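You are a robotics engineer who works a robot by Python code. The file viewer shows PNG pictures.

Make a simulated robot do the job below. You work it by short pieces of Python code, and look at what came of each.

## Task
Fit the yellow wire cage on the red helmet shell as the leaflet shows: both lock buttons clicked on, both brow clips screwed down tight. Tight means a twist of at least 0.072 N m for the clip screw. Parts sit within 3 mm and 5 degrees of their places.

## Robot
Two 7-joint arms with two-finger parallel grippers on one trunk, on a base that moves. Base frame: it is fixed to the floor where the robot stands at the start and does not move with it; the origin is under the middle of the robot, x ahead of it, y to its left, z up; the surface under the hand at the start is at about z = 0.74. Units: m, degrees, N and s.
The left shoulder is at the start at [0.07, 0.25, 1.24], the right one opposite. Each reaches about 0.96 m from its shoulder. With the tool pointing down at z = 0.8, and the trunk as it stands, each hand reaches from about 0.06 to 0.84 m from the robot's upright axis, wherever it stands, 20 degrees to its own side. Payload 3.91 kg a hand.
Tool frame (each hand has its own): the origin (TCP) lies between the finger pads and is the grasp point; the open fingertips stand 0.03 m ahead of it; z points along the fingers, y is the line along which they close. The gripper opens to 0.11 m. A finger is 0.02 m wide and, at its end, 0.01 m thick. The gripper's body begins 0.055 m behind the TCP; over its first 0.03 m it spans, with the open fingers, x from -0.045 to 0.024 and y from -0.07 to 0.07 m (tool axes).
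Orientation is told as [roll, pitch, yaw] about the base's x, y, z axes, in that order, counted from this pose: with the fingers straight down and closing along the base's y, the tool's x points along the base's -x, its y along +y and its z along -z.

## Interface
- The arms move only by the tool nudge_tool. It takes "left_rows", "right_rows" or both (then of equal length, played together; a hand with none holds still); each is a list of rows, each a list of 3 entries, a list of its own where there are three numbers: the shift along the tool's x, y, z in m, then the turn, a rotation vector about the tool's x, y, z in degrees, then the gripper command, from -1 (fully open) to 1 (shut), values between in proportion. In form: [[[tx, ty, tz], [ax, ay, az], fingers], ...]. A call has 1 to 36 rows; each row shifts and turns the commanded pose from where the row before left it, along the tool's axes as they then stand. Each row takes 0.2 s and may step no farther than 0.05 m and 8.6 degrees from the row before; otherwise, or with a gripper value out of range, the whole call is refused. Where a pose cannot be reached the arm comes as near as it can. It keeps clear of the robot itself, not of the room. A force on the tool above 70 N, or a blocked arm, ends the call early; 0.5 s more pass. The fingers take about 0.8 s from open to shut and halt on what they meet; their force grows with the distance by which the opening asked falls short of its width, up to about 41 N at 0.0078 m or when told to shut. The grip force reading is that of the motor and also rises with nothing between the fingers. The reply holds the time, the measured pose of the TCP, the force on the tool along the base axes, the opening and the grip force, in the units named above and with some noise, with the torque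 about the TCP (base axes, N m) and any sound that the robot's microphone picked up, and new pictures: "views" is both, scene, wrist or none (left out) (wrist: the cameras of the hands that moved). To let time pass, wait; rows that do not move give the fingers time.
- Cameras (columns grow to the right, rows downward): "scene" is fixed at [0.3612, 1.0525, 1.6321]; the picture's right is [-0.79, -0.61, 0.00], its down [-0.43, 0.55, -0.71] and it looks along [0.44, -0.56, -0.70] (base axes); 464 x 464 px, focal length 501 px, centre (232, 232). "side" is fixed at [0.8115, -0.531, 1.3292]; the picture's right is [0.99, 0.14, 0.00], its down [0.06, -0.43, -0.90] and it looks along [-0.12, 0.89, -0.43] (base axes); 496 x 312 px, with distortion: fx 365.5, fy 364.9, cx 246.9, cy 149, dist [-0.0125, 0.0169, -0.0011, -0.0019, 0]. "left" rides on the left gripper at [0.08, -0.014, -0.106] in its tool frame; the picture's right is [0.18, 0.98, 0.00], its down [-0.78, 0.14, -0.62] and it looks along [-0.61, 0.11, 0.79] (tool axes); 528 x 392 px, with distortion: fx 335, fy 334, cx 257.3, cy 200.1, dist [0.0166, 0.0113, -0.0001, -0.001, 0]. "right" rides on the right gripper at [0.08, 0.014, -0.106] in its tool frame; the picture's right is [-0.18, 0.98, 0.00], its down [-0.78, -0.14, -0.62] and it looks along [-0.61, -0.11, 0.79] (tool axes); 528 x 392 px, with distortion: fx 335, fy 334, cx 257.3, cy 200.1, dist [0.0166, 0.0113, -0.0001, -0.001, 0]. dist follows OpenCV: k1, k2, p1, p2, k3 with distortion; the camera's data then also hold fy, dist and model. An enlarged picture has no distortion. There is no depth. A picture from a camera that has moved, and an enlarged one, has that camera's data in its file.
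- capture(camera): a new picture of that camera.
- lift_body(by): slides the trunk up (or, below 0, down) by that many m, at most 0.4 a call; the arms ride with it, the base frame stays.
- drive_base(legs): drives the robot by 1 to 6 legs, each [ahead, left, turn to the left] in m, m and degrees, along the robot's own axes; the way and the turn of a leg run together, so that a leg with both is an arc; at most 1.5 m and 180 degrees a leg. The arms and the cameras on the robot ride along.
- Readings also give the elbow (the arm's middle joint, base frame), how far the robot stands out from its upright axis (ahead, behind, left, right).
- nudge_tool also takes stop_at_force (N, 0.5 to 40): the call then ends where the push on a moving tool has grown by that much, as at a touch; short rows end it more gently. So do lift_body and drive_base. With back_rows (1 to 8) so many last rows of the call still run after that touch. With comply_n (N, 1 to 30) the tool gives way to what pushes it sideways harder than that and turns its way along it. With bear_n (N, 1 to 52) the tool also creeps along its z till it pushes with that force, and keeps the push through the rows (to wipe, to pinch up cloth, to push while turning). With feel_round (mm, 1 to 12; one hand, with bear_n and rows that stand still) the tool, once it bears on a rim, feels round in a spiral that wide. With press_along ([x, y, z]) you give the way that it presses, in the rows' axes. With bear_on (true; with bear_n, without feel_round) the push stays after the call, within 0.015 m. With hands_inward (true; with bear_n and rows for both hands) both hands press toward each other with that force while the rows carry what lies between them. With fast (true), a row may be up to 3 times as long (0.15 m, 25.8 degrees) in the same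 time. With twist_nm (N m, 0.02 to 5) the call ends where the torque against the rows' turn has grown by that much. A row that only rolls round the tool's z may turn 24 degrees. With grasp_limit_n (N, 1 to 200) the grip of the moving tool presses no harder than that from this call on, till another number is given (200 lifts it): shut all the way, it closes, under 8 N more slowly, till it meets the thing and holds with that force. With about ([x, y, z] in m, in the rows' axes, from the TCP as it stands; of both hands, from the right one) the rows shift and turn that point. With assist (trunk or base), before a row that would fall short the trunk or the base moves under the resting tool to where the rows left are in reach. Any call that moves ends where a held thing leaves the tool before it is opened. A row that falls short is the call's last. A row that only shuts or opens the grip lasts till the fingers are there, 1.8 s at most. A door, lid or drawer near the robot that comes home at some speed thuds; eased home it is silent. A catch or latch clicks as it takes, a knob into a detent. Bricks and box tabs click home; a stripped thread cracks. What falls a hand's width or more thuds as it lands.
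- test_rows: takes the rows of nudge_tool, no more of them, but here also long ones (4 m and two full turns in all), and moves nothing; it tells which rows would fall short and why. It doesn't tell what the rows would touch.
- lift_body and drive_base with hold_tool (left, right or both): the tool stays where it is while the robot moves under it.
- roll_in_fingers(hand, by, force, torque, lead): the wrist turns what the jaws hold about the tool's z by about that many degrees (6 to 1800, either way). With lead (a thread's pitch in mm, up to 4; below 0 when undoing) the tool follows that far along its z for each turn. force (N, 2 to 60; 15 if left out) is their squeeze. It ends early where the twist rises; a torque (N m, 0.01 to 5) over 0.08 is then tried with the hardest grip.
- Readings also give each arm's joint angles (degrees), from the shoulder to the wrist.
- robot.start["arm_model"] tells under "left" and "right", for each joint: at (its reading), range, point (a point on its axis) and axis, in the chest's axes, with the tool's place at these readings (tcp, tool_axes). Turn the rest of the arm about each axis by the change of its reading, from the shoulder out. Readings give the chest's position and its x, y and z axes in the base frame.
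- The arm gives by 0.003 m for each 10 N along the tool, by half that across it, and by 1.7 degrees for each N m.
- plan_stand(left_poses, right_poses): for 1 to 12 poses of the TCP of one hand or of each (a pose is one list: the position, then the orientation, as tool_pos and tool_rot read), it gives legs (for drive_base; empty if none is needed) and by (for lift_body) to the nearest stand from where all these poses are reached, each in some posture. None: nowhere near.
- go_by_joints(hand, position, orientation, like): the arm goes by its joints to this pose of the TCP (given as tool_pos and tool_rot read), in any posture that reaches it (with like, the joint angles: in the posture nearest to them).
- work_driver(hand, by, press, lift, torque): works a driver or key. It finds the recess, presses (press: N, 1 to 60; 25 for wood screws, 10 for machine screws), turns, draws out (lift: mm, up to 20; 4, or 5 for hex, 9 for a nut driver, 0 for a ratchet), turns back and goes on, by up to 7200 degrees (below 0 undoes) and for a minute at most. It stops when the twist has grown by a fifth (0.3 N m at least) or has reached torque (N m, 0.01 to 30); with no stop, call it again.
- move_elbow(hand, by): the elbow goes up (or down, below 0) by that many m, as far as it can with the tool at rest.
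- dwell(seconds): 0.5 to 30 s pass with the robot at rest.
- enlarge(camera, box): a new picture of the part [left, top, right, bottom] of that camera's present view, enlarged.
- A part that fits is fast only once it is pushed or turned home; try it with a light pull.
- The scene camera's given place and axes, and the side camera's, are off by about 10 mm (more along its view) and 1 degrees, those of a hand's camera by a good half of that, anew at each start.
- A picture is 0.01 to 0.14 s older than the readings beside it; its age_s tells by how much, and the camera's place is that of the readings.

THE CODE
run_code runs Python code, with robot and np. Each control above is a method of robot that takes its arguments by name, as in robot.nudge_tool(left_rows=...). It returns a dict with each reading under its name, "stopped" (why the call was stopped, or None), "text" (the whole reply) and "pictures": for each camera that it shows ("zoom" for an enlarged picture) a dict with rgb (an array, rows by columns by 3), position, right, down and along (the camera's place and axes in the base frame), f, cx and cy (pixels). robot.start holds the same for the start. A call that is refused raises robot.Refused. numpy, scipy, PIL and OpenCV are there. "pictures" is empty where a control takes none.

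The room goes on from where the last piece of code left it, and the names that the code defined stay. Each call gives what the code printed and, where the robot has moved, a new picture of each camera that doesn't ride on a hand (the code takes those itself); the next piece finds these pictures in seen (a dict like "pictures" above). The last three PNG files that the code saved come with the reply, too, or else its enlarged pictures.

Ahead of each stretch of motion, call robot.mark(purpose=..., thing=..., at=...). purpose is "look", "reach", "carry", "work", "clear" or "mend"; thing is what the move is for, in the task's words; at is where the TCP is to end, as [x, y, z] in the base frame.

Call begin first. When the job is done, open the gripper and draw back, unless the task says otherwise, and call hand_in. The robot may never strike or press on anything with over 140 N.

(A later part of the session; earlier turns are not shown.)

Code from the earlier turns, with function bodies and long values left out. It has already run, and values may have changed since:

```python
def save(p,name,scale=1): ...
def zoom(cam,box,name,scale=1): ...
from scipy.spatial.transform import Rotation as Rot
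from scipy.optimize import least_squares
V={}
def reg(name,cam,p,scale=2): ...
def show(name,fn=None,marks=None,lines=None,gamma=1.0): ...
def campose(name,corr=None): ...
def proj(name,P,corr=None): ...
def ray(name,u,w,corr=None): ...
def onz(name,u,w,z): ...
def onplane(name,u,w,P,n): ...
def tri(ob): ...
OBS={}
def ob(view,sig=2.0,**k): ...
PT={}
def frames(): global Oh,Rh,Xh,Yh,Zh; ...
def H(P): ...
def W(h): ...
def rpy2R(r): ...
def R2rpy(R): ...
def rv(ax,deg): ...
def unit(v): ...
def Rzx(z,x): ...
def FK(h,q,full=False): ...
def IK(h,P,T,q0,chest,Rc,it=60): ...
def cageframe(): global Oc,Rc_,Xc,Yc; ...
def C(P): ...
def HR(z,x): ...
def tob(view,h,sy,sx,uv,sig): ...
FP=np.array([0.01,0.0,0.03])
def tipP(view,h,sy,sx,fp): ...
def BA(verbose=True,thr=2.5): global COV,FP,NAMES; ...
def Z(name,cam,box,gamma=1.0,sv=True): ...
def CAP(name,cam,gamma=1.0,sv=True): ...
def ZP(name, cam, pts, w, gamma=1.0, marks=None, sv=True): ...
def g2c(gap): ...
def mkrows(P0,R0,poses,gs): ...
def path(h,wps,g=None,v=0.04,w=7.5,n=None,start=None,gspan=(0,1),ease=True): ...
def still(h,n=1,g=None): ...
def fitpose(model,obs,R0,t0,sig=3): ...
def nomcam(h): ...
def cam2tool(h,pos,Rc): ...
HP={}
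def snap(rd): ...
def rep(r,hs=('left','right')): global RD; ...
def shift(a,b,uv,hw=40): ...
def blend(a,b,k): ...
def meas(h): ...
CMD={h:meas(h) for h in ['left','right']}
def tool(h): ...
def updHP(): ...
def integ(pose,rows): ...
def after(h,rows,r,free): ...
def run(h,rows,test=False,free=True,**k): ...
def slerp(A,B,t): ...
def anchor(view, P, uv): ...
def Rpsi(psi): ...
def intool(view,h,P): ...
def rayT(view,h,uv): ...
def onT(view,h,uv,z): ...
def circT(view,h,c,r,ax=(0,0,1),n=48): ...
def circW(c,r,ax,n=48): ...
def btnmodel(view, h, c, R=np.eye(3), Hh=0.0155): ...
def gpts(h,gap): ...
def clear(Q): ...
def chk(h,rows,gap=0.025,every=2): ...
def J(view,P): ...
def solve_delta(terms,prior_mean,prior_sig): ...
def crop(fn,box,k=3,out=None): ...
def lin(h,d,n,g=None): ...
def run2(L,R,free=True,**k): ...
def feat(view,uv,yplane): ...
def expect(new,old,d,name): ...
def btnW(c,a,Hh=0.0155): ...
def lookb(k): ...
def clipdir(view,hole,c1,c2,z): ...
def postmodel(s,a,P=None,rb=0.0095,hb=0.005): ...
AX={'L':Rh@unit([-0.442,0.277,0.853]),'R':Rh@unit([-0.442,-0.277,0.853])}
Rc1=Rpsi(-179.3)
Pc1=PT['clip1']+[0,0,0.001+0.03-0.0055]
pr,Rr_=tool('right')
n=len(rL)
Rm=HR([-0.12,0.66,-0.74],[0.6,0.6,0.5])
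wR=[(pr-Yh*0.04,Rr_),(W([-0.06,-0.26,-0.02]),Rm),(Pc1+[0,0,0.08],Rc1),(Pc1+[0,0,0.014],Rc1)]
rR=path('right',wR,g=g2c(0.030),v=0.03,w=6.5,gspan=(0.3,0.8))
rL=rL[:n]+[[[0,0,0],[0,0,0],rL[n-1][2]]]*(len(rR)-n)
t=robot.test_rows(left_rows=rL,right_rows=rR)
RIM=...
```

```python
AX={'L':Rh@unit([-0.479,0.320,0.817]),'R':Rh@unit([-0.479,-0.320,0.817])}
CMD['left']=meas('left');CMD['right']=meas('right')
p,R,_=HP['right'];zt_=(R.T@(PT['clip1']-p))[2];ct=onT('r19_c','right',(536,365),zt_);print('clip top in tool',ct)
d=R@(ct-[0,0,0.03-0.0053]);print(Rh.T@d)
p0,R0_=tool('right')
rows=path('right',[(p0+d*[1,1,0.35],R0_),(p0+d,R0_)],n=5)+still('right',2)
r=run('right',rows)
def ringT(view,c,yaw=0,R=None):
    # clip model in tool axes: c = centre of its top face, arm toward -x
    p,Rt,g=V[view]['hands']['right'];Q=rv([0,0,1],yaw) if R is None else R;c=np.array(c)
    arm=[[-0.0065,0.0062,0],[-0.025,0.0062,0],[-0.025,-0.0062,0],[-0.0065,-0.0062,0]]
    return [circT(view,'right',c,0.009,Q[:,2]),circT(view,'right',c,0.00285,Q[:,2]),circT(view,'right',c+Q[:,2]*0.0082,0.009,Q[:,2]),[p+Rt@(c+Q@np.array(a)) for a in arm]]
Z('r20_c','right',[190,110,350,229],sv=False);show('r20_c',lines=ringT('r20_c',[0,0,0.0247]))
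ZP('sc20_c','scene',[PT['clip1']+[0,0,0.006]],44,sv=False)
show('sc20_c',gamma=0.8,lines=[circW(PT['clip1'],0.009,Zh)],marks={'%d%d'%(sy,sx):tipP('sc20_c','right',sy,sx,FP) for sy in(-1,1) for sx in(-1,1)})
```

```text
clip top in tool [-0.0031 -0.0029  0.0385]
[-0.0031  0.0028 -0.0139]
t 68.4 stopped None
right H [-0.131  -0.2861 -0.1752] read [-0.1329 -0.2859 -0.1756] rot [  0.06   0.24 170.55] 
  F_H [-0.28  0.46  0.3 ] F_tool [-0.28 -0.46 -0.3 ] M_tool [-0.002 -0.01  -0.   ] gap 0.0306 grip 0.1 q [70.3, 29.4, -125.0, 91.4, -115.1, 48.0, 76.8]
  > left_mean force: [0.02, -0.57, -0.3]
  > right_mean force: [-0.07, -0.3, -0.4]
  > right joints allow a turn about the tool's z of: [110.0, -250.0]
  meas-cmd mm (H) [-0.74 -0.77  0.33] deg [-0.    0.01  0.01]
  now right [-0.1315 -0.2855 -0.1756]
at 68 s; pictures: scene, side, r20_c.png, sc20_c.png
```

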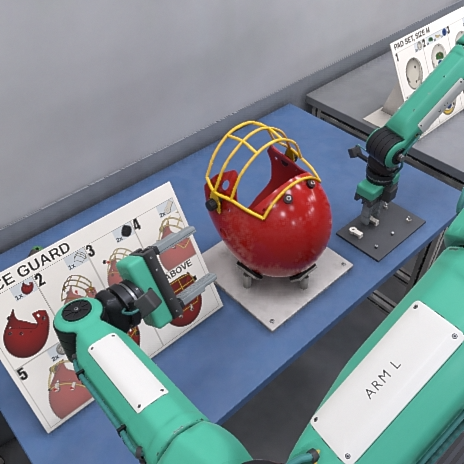

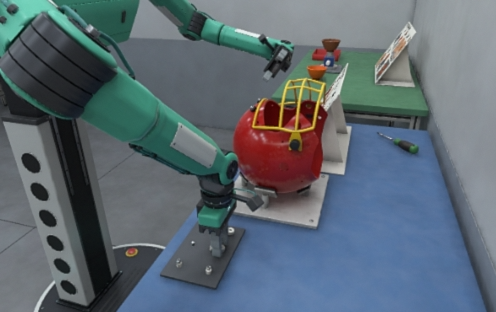

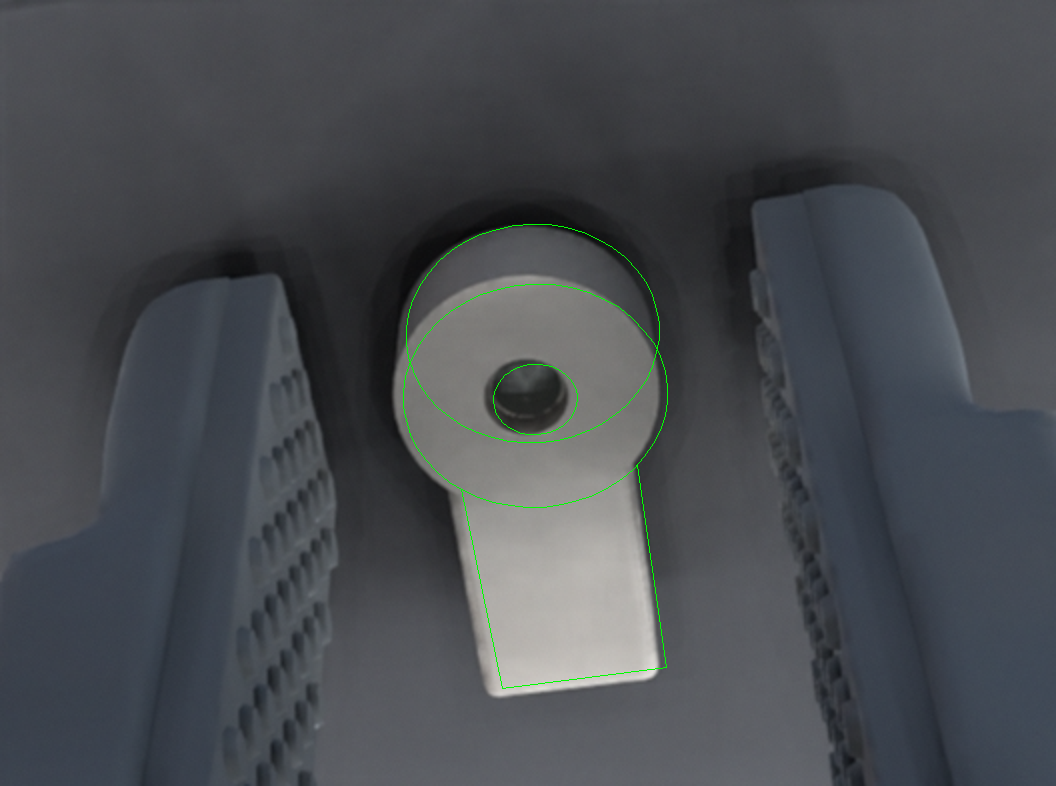

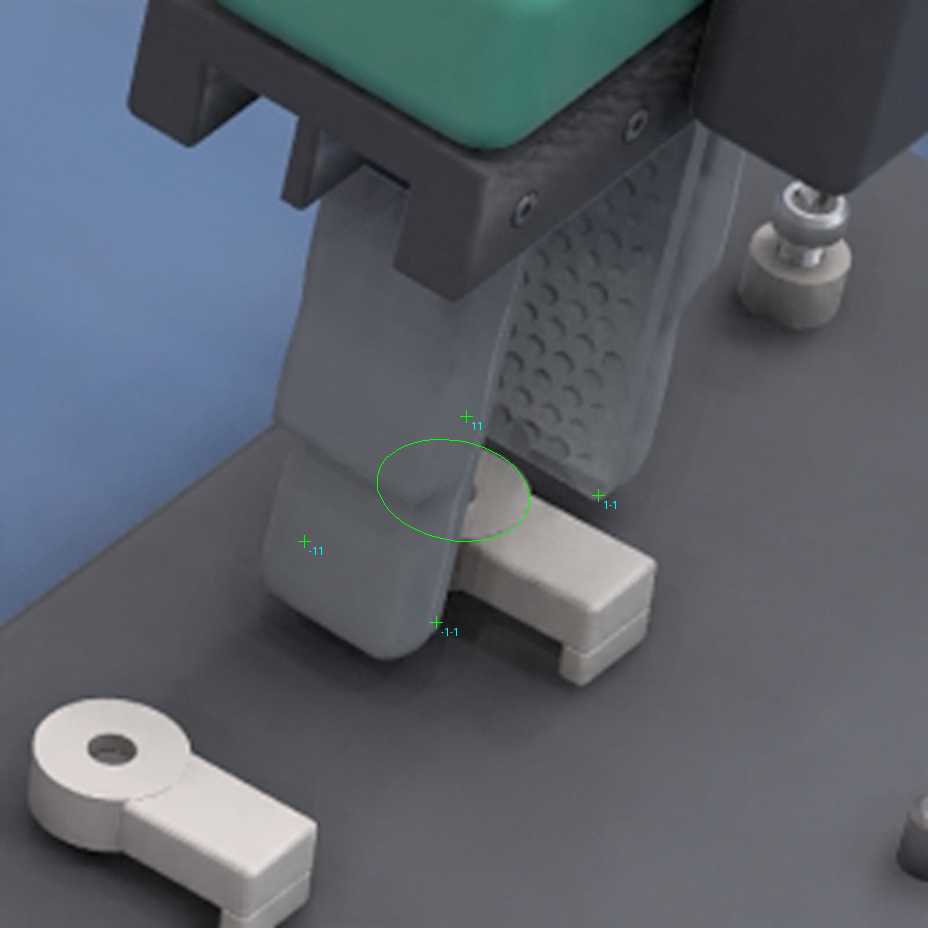

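```python
r=run('right',lin('right',Rh@[0,0.0005,0],1)+still('right',1,1.0))
Z('r21_c','right',[190,110,350,229],sv=False);show('r21_c',lines=ringT('r21_c',[0.0002,0,0.025]))
def Rpost(s,spin=0): return Rzx(-AX[s],-Xh)@rv([0,0,1],spin)
cT=np.array([0.0002,0,0.025]);hc=0.0082
def clip_path(s,stand):
    Rp=Rpost(s);Pp=PT['po'+s]+AX[s]*stand-Rp@(cT+[0,0,hc]);p,R=tool('right')
    Rm1=Rpsi(-125);Rm2=slerp(Rpsi(-60),Rp@rv([0,0,1],55),0.7)
    w=[(p+[0,0,0.025],R),(W([-0.17,-0.245,-0.03]),Rm1),(W([-0.185,-0.15 if s=='R' else -0.11,0.09 if s=='R' else 0.115]),Rm2),(Pp+AX[s]*0.03,Rp),(Pp,Rp)]
    return path('right',w,v=0.03,w=7.5),Pp
rows,Pp=clip_path('R',0.011);chk('right',rows,0.018,3);t=run('right',rows,test=True)
```

```text
t 69.1 stopped None
right H [-0.1301 -0.2849 -0.1745] read [-0.133  -0.2844 -0.1754] rot [  0.06   0.29 170.56] 
  F_H [ 0.74 -0.17 -0.2 ] F_tool [0.74 0.18 0.2 ] M_tool [-0.   -0.    0.02] gap 0.0172 grip 40.9 q [70.3, 29.4, -125.0, 91.4, -115.1, 48.1, 76.9]
  > right joints allow a turn about the tool's z of: [110.0, -250.0]
  meas-cmd mm (H) [-0.07  0.32  0.68] deg [-0.05 -0.01  0.01]
  now right [-0.1315 -0.2849 -0.1754]
0 [-0.131 -0.285 -0.164] hand: shell,cage,leaf,table [0.126 0.141 0.387 0.02 ] forearm [0.168 0.15  0.429 0.19 ] q [  66.   32. -117.   92. -117.   53.   73.]
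3 [-0.139 -0.28  -0.107] hand: shell,cage,leaf,table [0.122 0.123 0.392 0.077] forearm [0.181 0.155 0.438 0.247] q [  65.   37. -107.  101. -119.   64.   56.]
6 [-0.161 -0.262 -0.06 ] hand: shell,cage,leaf,table [0.099 0.085 0.366 0.123] forearm [0.189 0.162 0.44  0.294] q [  66.   38. -104.  109. -119.   70.   39.]
9 [-0.171 -0.238 -0.018] hand: shell,cage,leaf,table [0.085 0.072 0.352 0.166] forearm [0.198 0.175 0.441 0.336] q [  69.   37. -103.  115. -119.   75.   23.]
12 [-0.176 -0.21   0.029] hand: shell,cage,leaf,table [0.109 0.111 0.352 0.209] forearm [0.221 0.204 0.455 0.38 ] q [  73.   36. -103.  122. -125.   76.   11.]
15 [-0.181 -0.177  0.069] hand: shell,cage,leaf,table [0.105 0.091 0.378 0.248] forearm [0.244 0.233 0.471 0.413] q [  76.   34. -103.  127. -130.   75.   -2.]
18 [-0.186 -0.144  0.093] hand: shell,cage,leaf,table [0.089 0.081 0.359 0.271] forearm [0.254 0.247 0.478 0.428] q [  78.   31. -103.  129. -135.   73.  -17.]
21 [-0.184 -0.106  0.106] hand: shell,cage,leaf,table [0.074 0.078 0.335 0.284] forearm [0.247 0.245 0.466 0.436] q [  81.   24. -105.  128. -138.   74.  -32.]
24 [-0.173 -0.069  0.114] hand: shell,cage,leaf,table [0.059 0.072 0.303 0.292] forearm [0.233 0.233 0.447 0.436] q [  84.   19. -107.  125. -140.   72.  -49.]
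27 [-0.152 -0.049  0.09 ] hand: shell,cage,leaf,table [0.023 0.047 0.267 0.268] forearm [0.196 0.2   0.413 0.409] q [  81.   17. -107.  119. -144.   69.  -58.]
28 rows; test: every row is in reach
at 69 s; pictures: scene, side, r21_c.png
```

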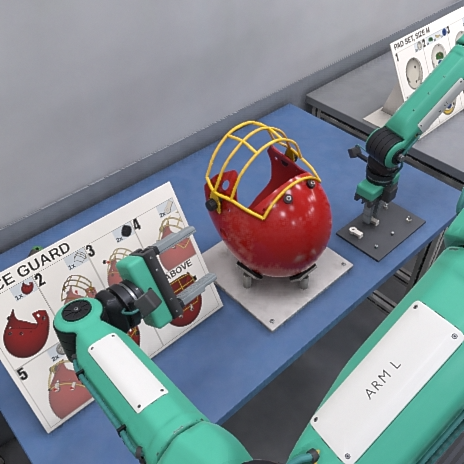

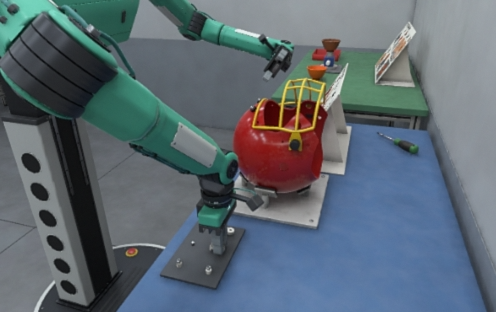

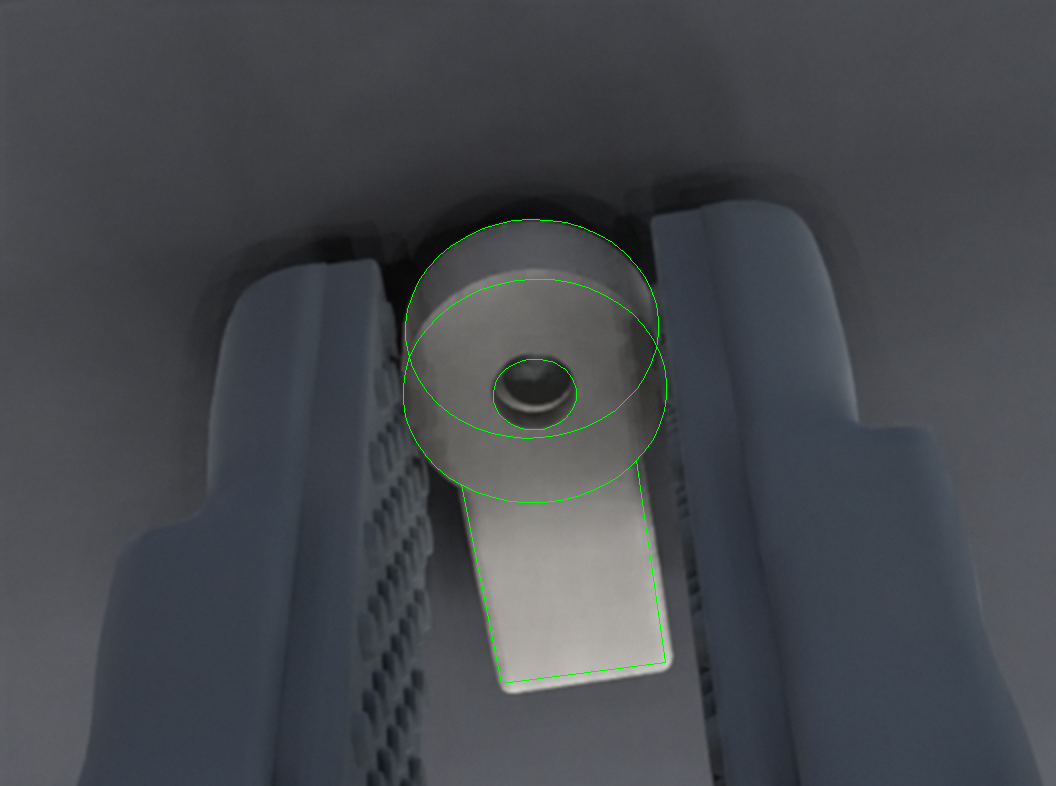

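```python
cT=np.array([0.0006,0,0.025]);hc=0.0073
rows,Pp=clip_path('R',0.011)
robot.mark(purpose='carry',thing='brow clip',at=list(Pp-AX['R']*0.016))
r=run('right',rows)
def postm(s): return [circW(PT['po'+s],0.004,AX[s]),circW(PT['po'+s]-AX[s]*0.005,0.009,AX[s]),circW(PT['po'+s]-AX[s]*0.0105,0.009,AX[s])]
def lookc(k,s):
    Z('r%s_c'%k,'right',[190,90,350,209],sv=False,gamma=0.8);show('r%s_c'%k,gamma=0.8,lines=ringT('r%s_c'%k,cT)[:2]+postm(s))
    ZP('l%s_c'%k,'left',[PT['po'+s]+AX[s]*0.008],80,sv=False);show('l%s_c'%k,gamma=0.8)
    ZP('sd%s_c'%k,'side',[PT['po'+s]+AX[s]*0.008],56,sv=False);show('sd%s_c'%k,gamma=0.8)
lookc(22,'R')
```

```text
t 75.2 stopped None
right H [-0.1504 -0.0509  0.09  ] read [-0.1508 -0.0501  0.0883] rot [ 24.19 -25.89 -21.49] 
  F_H [1.   0.69 0.  ] F_tool [-0.76  0.64  0.69] M_tool [0.029 0.04  0.015] gap 0.0172 grip 41.3 q [103.8, 5.0, -129.4, 119.9, -142.5, 52.2, -32.3]
  > right joints allow a turn about the tool's z of: [270.0, -170.0]
  meas-cmd mm (H) [ 1.12 -2.13 -0.46] deg [ 0.28  0.51 -0.  ]
  now right [-0.1513 -0.0491  0.0895]
at 75 s; pictures: scene, side, r22_c.png, l22_c.png, sd22_c.png
```

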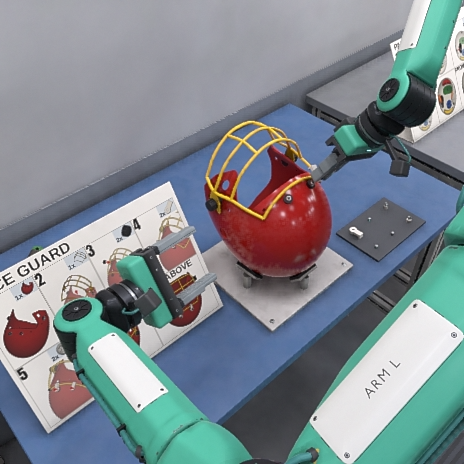

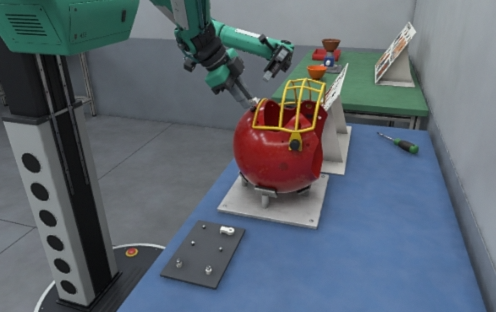

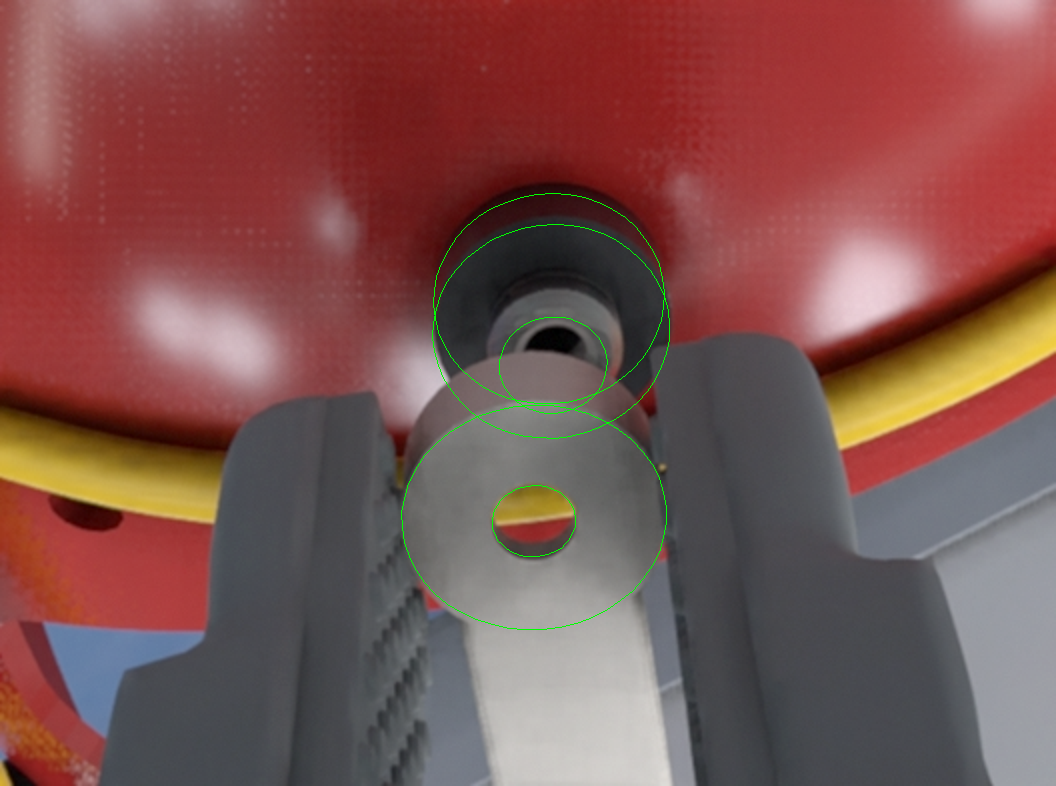

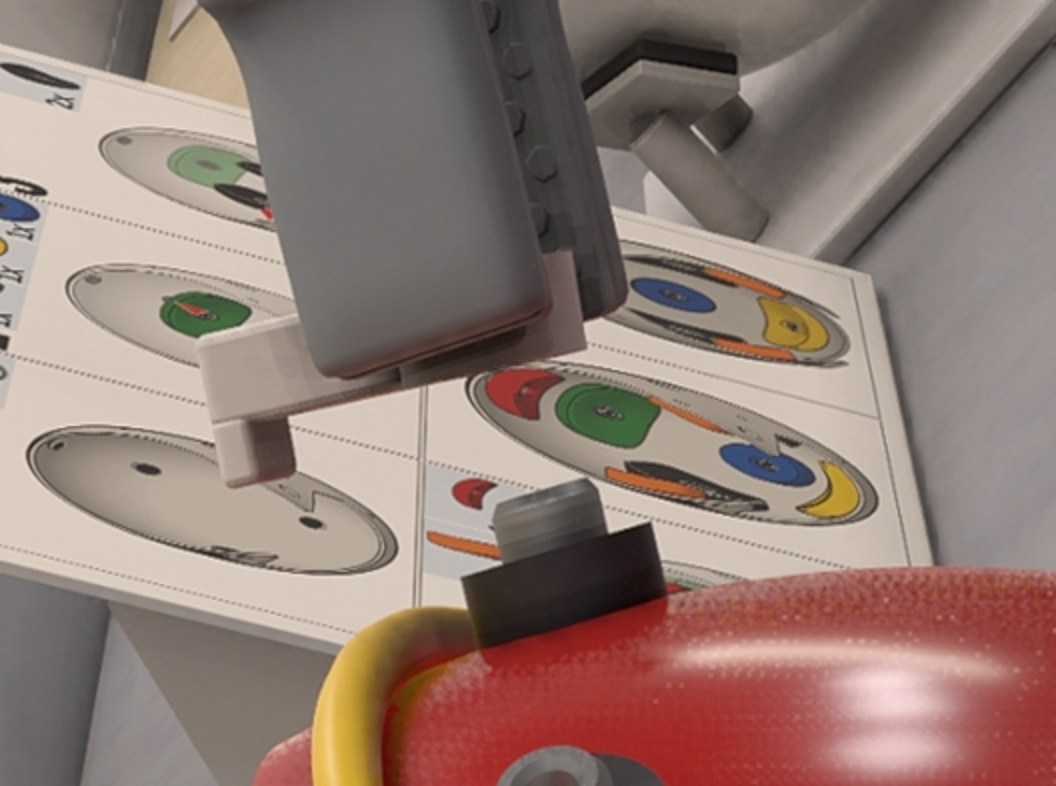

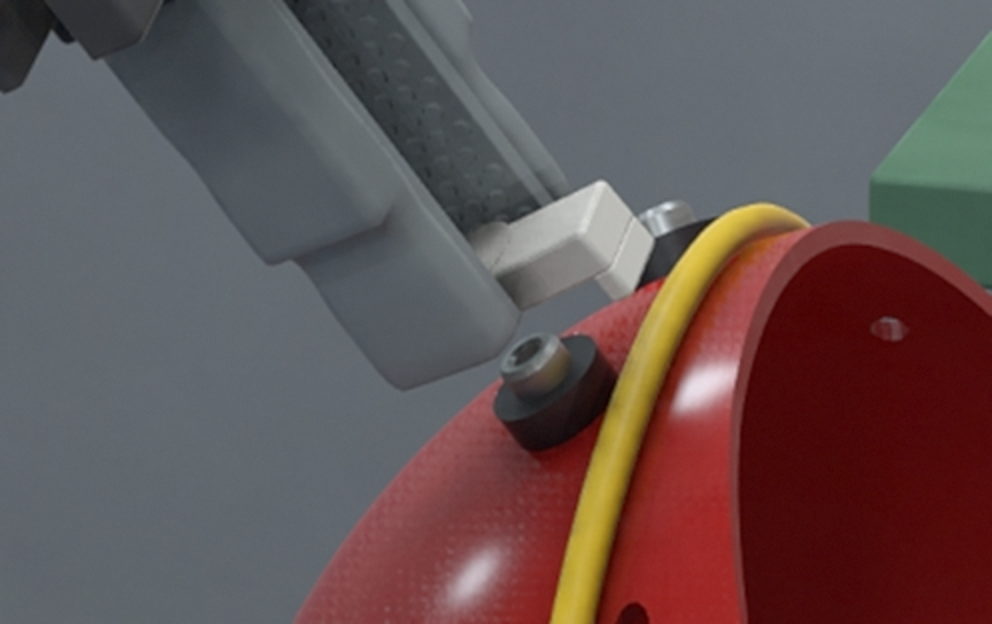

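```python
def clipW(view,c,dlt=np.zeros(3),Q=np.eye(3)):
    p,Rt,g=V[view]['hands']['right'];p=p+dlt;c=np.array(c);T=lambda a:p+Rt@(c+Q@np.array(a));ax=Rt@Q[:,2]
    out=[circW(T([0,0,0]),0.009,ax),circW(T([0,0,hc]),0.009,ax)]
    for y in(-0.0064,0.0064): out.append([T(a) for a in [[-0.0065,y,0],[-0.0255,y,0],[-0.0255,y,0.0118],[-0.0222,y,0.0118],[-0.0222,y,0.0066],[-0.0065,y,0.0066]]])
    return out
anchor('l22_c',PT['poR']-AX['R']*0.005,(556,550))
show('l22_c','a.png',gamma=0.8,lines=clipW('l22_c',cT)+postm('R'))
anchor('sd22_c',PT['poR'],(524,354))
show('sd22_c','b.png',gamma=0.8,lines=clipW('sd22_c',cT)+postm('R'))
p,R,_=HP['right'];Rp=Rpost('R');print('ring bottom rel post, post axes',Rp.T@(p+R@(cT+[0,0,hc])-PT['poR'])*1000,np.degrees(Rot.from_matrix(Rp.T@R).as_rotvec()))
print(J('l22_c',PT['poR'])@Rp/1000);print(J('r22_c',PT['poR'])@Rp/1000)
```

```text
l22_c anchored by mm [-0.45 -0.15  0.19]
sd22_c anchored by mm [ 0.52  0.15 -0.04]
ring bottom rel post, post axes [ -1.4487  -2.1336 -11.4924] [-0.0821  0.509   0.3602]
[[10.3182 -2.8243  2.8117]
 [-3.1399  0.5155 11.7595]]
[[ -1.9895  13.323   -0.4264]
 [-11.8634  -2.0865  -6.3965]]
at 75 s; pictures: a.png, b.png
```

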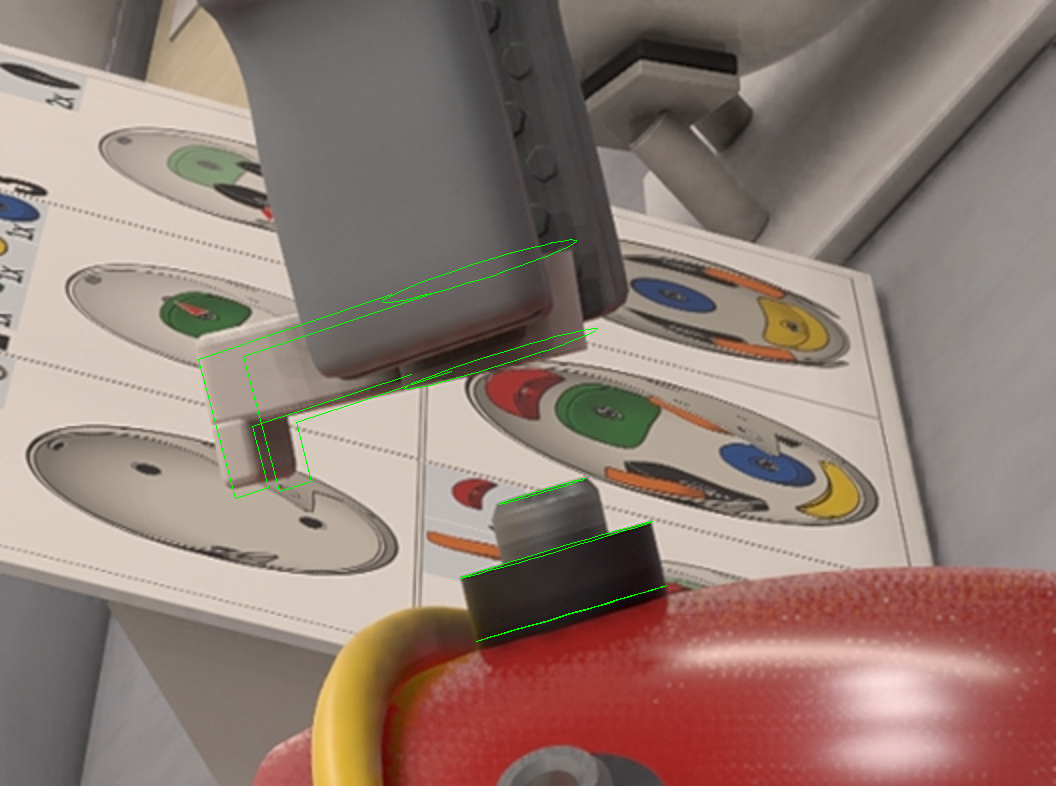

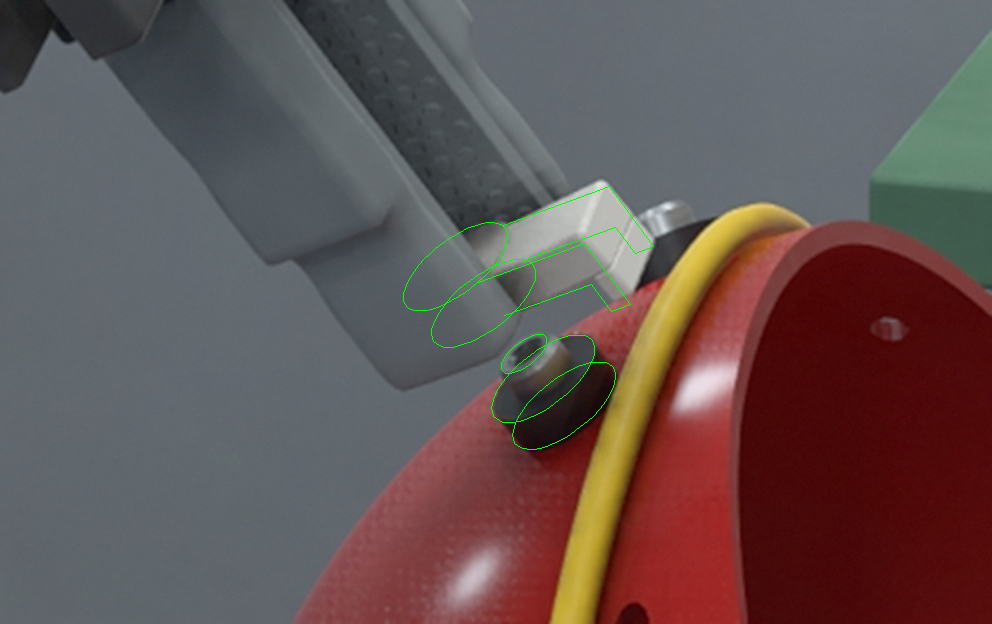

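```python
hc=0.0082
def fitclip(s,rview,postuv,rpts,ext,c0=(0.0006,0,0.025),verbose=True):
    # rpts: [(view, model point, uv)] in the right camera; ext: the same for other cameras ('back' = silhouette of the ring)
    p,Rt,_=V[rview]['hands']['right'];P0=PT['po'+s]-AX[s]*postuv[2]
    def res(x):
        dl=x[:3];c=np.array(c0)+x[3:6];Q=Rot.from_rotvec(x[6:9]).as_matrix();o=[(proj(rview,P0-dl)-postuv[:2])/1.5]
        for v,m,uv,sg in rpts:
            pv,Rv,_=V[v]['hands']['right'];o.append((proj(v,pv+Rv@(c+Q@np.array(m)))-uv)/sg)
        for v,m,uv,sg in ext:
            if isinstance(m,tuple):
                ax=Rt@Q[:,2];cc=p+dl+Rt@(c+Q@[0,0,m[1]]);e=unit(np.cross(ax,cc-V[v]['pos']));e*=np.sign(e@Rt[:,0]);X=cc+e*0.009
            else: X=p+dl+Rt@(c+Q@np.array(m))
            o.append((proj(v,X)-uv)/sg)
        return np.concatenate(o+[dl/0.001,x[3:6]/[.002,.0003,.002],x[6:9]/np.radians([0.7,6,3])])
    f=least_squares(res,np.zeros(9),x_scale=0.001,loss='soft_l1');x=f.x
    c=np.array(c0)+x[3:6];Q=Rot.from_rotvec(x[6:9]).as_matrix();Rp=Rpost(s);rel=Rp.T@(p+x[:3]+Rt@(c+Q@[0,0,hc])-PT['po'+s])
    print('res',res(x)[:-9].round(1));print('dl',x[:3]*1000,'c',c*1000,'rot',np.degrees(x[6:9]),'\nring bottom rel post',rel*1000,'tilt',np.degrees(Rot.from_matrix(Rp.T@Rt@Q).as_rotvec()))
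    return x[:3],c,Q,rel
bp=proj('r22_c',PT['poR']-AX['R']*0.005)+[1.5,-7]
La,Wa=0.0255,0.0064
dl,cT,Q,rel=fitclip('R','r22_c',(bp[0],bp[1],0.005),
 [('r22_c',[0,0,0],(535,520),2),('r21_c',[-La,-Wa,0],(504,694),4),('r21_c',[-La,Wa,0],(674,668),4)],
 [('l22_c',('back',0),(573,250),2),('l22_c',('back',hc),(586,349),2),('l22_c',[-La,Wa,0],(195,339),3),('l22_c',[-La,Wa,0.0066],(213,422),3),('l22_c',[-La,Wa,0.0118],(226,489),4),
  ('sd22_c',[-La,Wa,0],(603,178),3),('sd22_c',[-La,-Wa,0],(574,234),3)])
show('l22_c','a.png',gamma=0.8,lines=clipW('l22_c',cT,dl,Q)+postm('R'))
```

```text
res [ 0.2  0.2 -0.2 -0.7 -0.1  0.2 -0.1  0.9  0.6 -0.6  3.4 -0.  -1.5  1.2 -1.7  0.  -1.2 -1.3  0.6 -0.1  2.3  0.3]
dl [ 0.0313 -0.3778  0.4004] c [ 0.5713  0.0508 25.4111] rot [ 0.1758 -3.4728 -0.5102] 
ring bottom rel post [ -2.2908  -2.3023 -10.5898] tilt [ 0.1024 -2.9636 -0.1485]
at 75 s; pictures: a.png
```

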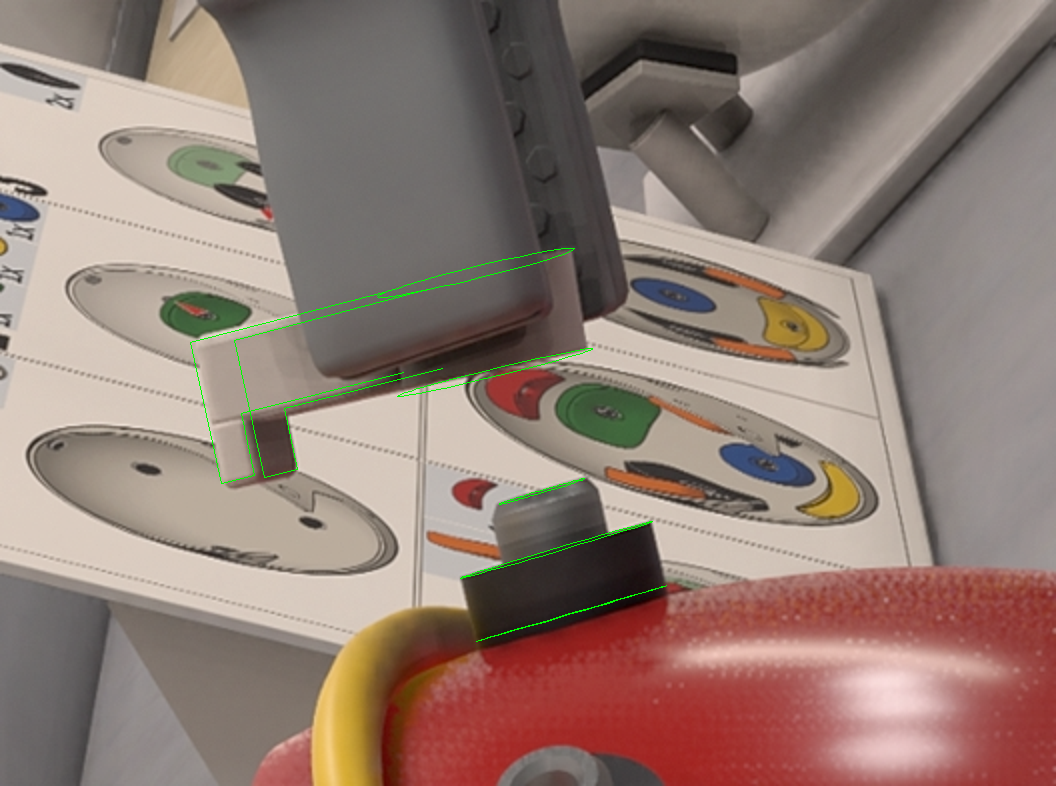

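```python
def correct(s,rel,tilt,pivT,goal,n=4):
    # move the point pivT (tool axes) from rel to goal (post axes), turning by -tilt about it
    p,R=tool('right');Rp=Rpost(s);dRw=Rp@Rot.from_rotvec(-np.radians(tilt)).as_matrix()@Rp.T;piv=p+R@pivT
    Rn=dRw@R;pn=piv+Rp@(np.array(goal)-rel)-Rn@pivT
    return path('right',[(pn,Rn)],n=n,ease=False)
CMD['right']=meas('right')
Q=Rot.from_rotvec(np.radians([0.1,-4.0,-0.5])).as_matrix();pivT=cT+Q@[0,0,hc]
rows=correct('R',rel+[-0.0001,0,-0.0002],np.array([0.1,-3.5,-0.15]),pivT,[0,0,-0.0025])+still('right',2)
r=run('right',rows)
def lookc2(k,s,relgoal):
    Rp=Rpost(s);c=PT['po'+s]+Rp@np.array(relgoal);ideal=[circW(c,0.009,AX[s]),circW(c+AX[s]*hc,0.009,AX[s])]
    Z('r%s_c'%k,'right',[190,90,350,209],sv=False,gamma=0.8)
    v='r%s_c'%k;p,R,_=V[v]['hands']['right'];a=(Q[:,2]);b=pivT-a*relgoal[2]
    show(v,gamma=0.8,lines=[circT(v,'right',b+a*0.005,0.009,a),circT(v,'right',b+a*0.0105,0.009,a),circT(v,'right',cT,0.00285,a)])
    ZP('l%s_c'%k,'left',[PT['po'+s]+AX[s]*0.008],80,sv=False);show('l%s_c'%k,gamma=0.8)
lookc2(23,'R',[0,0,-0.0025])
```

```text
t 77.3 stopped None
right H [-0.1473 -0.0445  0.0828] read [-0.1484 -0.0439  0.0822] rot [ 23.74 -22.65 -19.87] 
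  F_H [-0.46 -0.28 -0.3 ] F_tool [ 0.49 -0.38 -0.03] M_tool [-0.014 -0.011 -0.022] gap 0.0172 grip 41.2 q [103.8, 4.9, -129.7, 117.7, -139.1, 47.3, -35.5]
  > left_mean force: [0.0, -0.03, 0.04]
  > right_mean force: [0.24, 0.02, -0.41]
  > right joints allow a turn about the tool's z of: [280.0, -170.0]
  meas-cmd mm (H) [-0.99  1.47 -0.47] deg [-0.03  0.01  0.19]
  now right [-0.1472 -0.0452  0.0828]
at 77 s; pictures: scene, side, r23_c.png, l23_c.png
```

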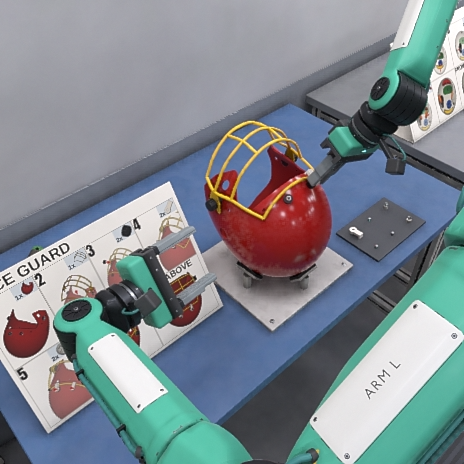

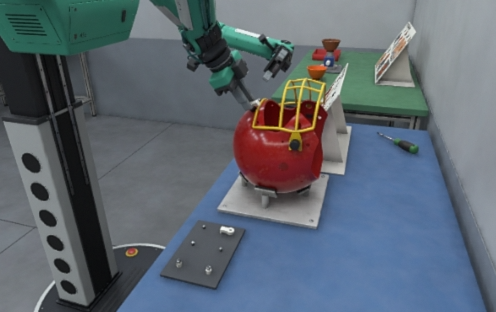

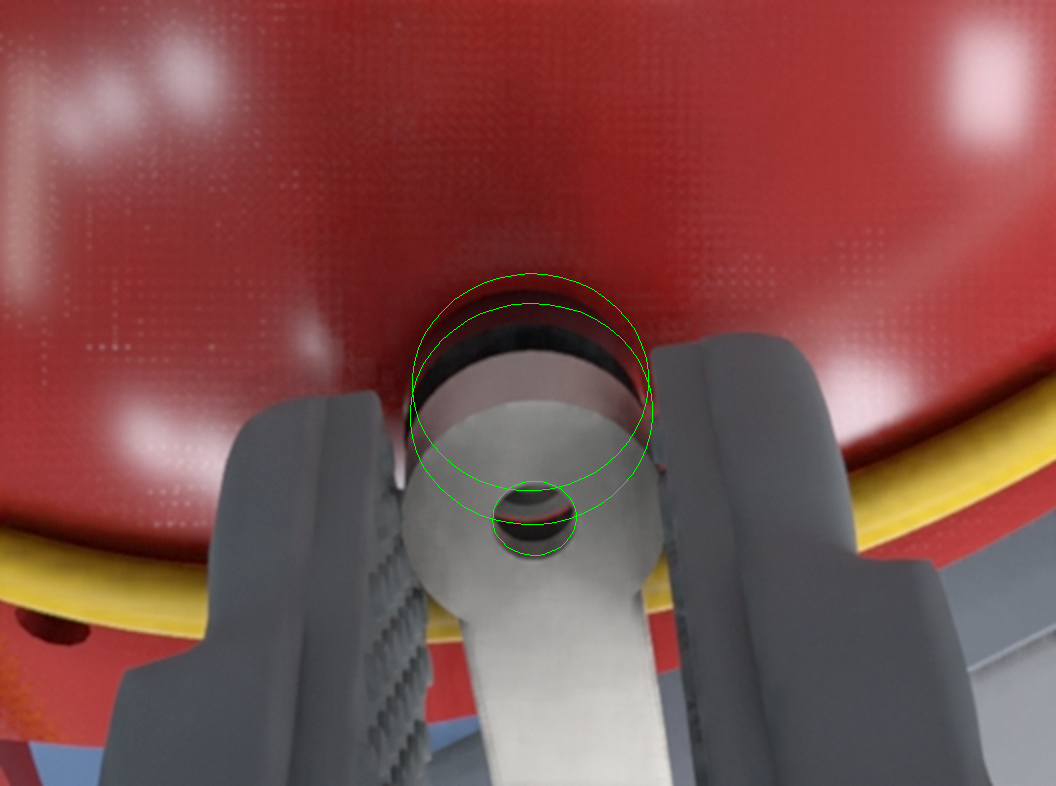

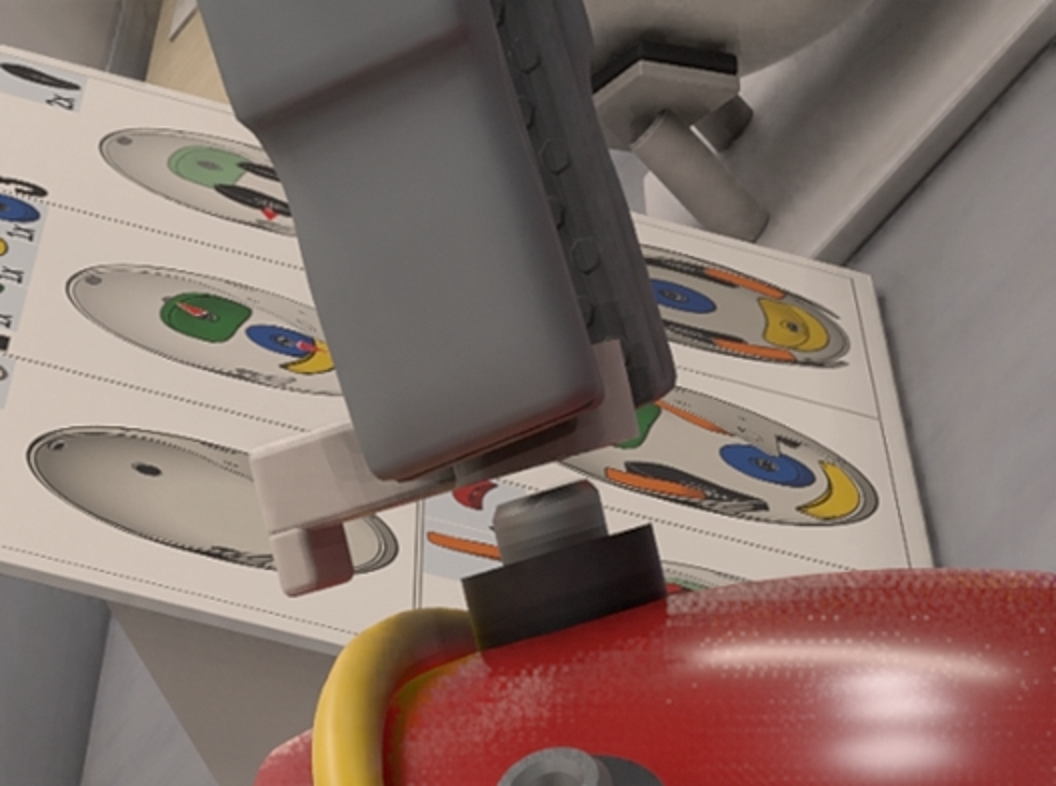

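```python
Rp=Rpost('R')
rows=lin('right',Rp@[-0.00115,-0.00055,0.0005],1)+lin('right',Rp@[0,0,0.0085],8)+still('right',2)
r=run('right',rows,free=False,stop_at_force=5)
print('F in post axes',Rp.T@np.array(r['right_force']))
lookc2(24,'R',[0,0,0.005])
```

```text
t 79.8 stopped stopped in row 10 (right hand): the force on the tool changed by as much as was asked; the commanded pose now lies on the row's line, as far along as the tool got
right H [-0.1432 -0.0425  0.0772] read [-0.1438 -0.0435  0.0777] rot [ 23.62 -22.5  -19.87] 
  F_H [-1.17 -0.82  0.7 ] F_tool [ 0.67 -0.51 -1.35] M_tool [0.027 0.066 0.005] gap 0.0172 grip 41.2 q [103.2, 4.8, -130.0, 116.5, -139.2, 46.7, -36.1]
  > right joints allow a turn about the tool's z of: [280.0, -170.0]
  > stopped in row 10 (right hand): the force on the tool changed by as much as was asked; the commanded pose now lies on the row's line, as far along as the tool got
  now right [-0.1435 -0.043   0.0775]
F in post axes [ 0.5758 -0.5069 -1.397 ]
at 80 s; pictures: scene, side, r24_c.png, l24_c.png
```

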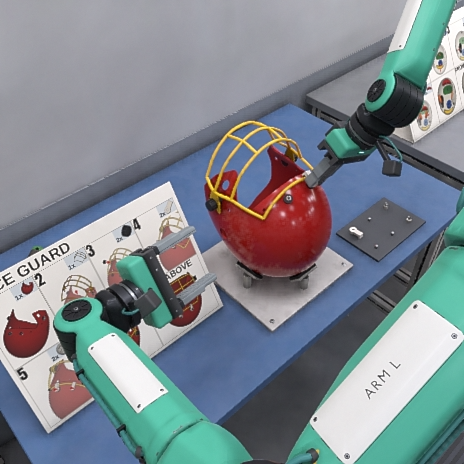

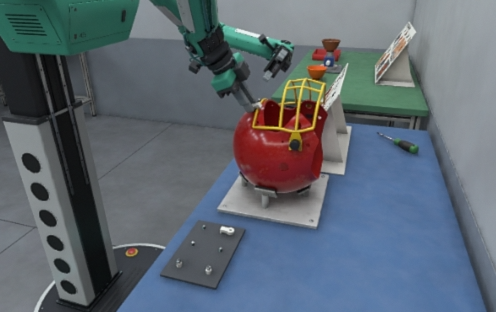

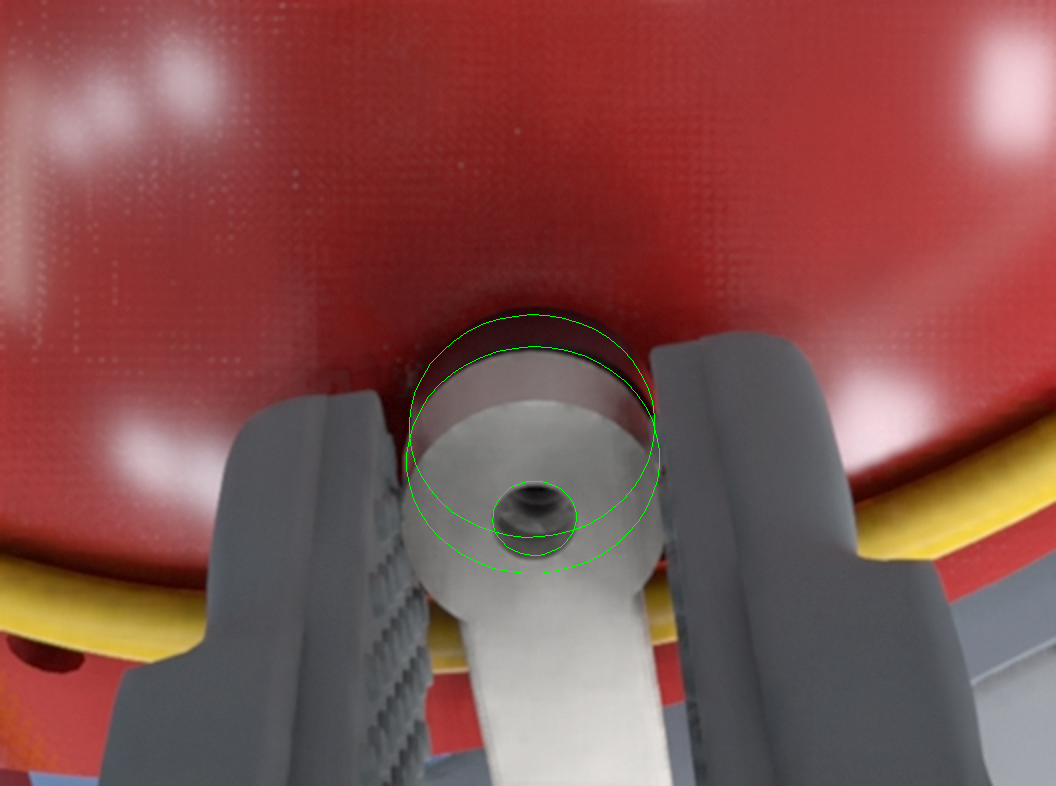

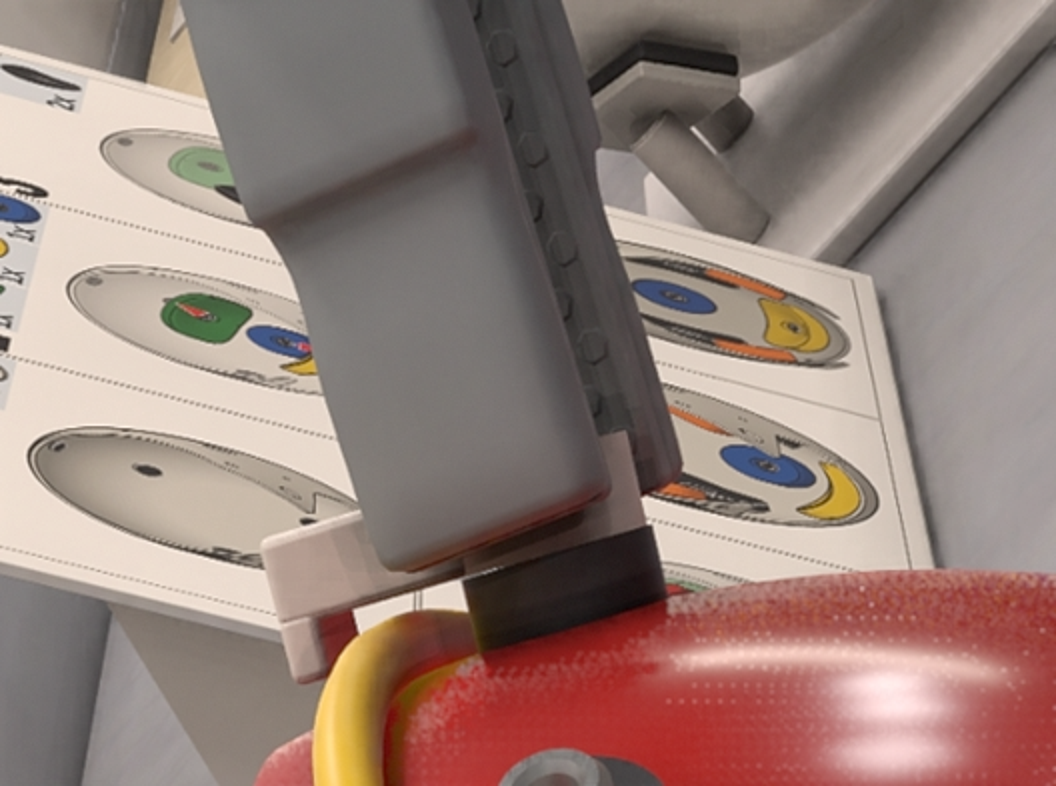

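```python
robot.mark(purpose='clear',thing='brow clip',at=list(tool('right')[0]+AX['R']*0.04))
r=run('right',still('right',1,g2c(0.027)),free=False)
ZP('l25_c','left',[PT['poR']+AX['R']*0.008],80,gamma=0.8)
Z('r25_c','right',[190,110,350,229],gamma=0.8)
```

```text
t 80.4 stopped None
right H [-0.1431 -0.0427  0.0775] read [-0.1437 -0.0439  0.0779] rot [ 23.55 -22.47 -19.85] 
  F_H [-0.66  0.29  0.2 ] F_tool [ 0.57  0.34 -0.35] M_tool [-0.038 -0.026 -0.018] gap 0.0271 grip 0.1 q [103.3, 4.8, -130.0, 116.6, -139.0, 46.7, -36.1]
  > left_mean force: [0.32, 0.13, -0.1]
  > right_mean force: [-0.5, 0.47, -0.07]
  > right joints allow a turn about the tool's z of: [280.0, -170.0]
  now right [-0.1434 -0.0433  0.0777]
at 80 s; pictures: scene, side, l25_c.png, r25_c.png
```

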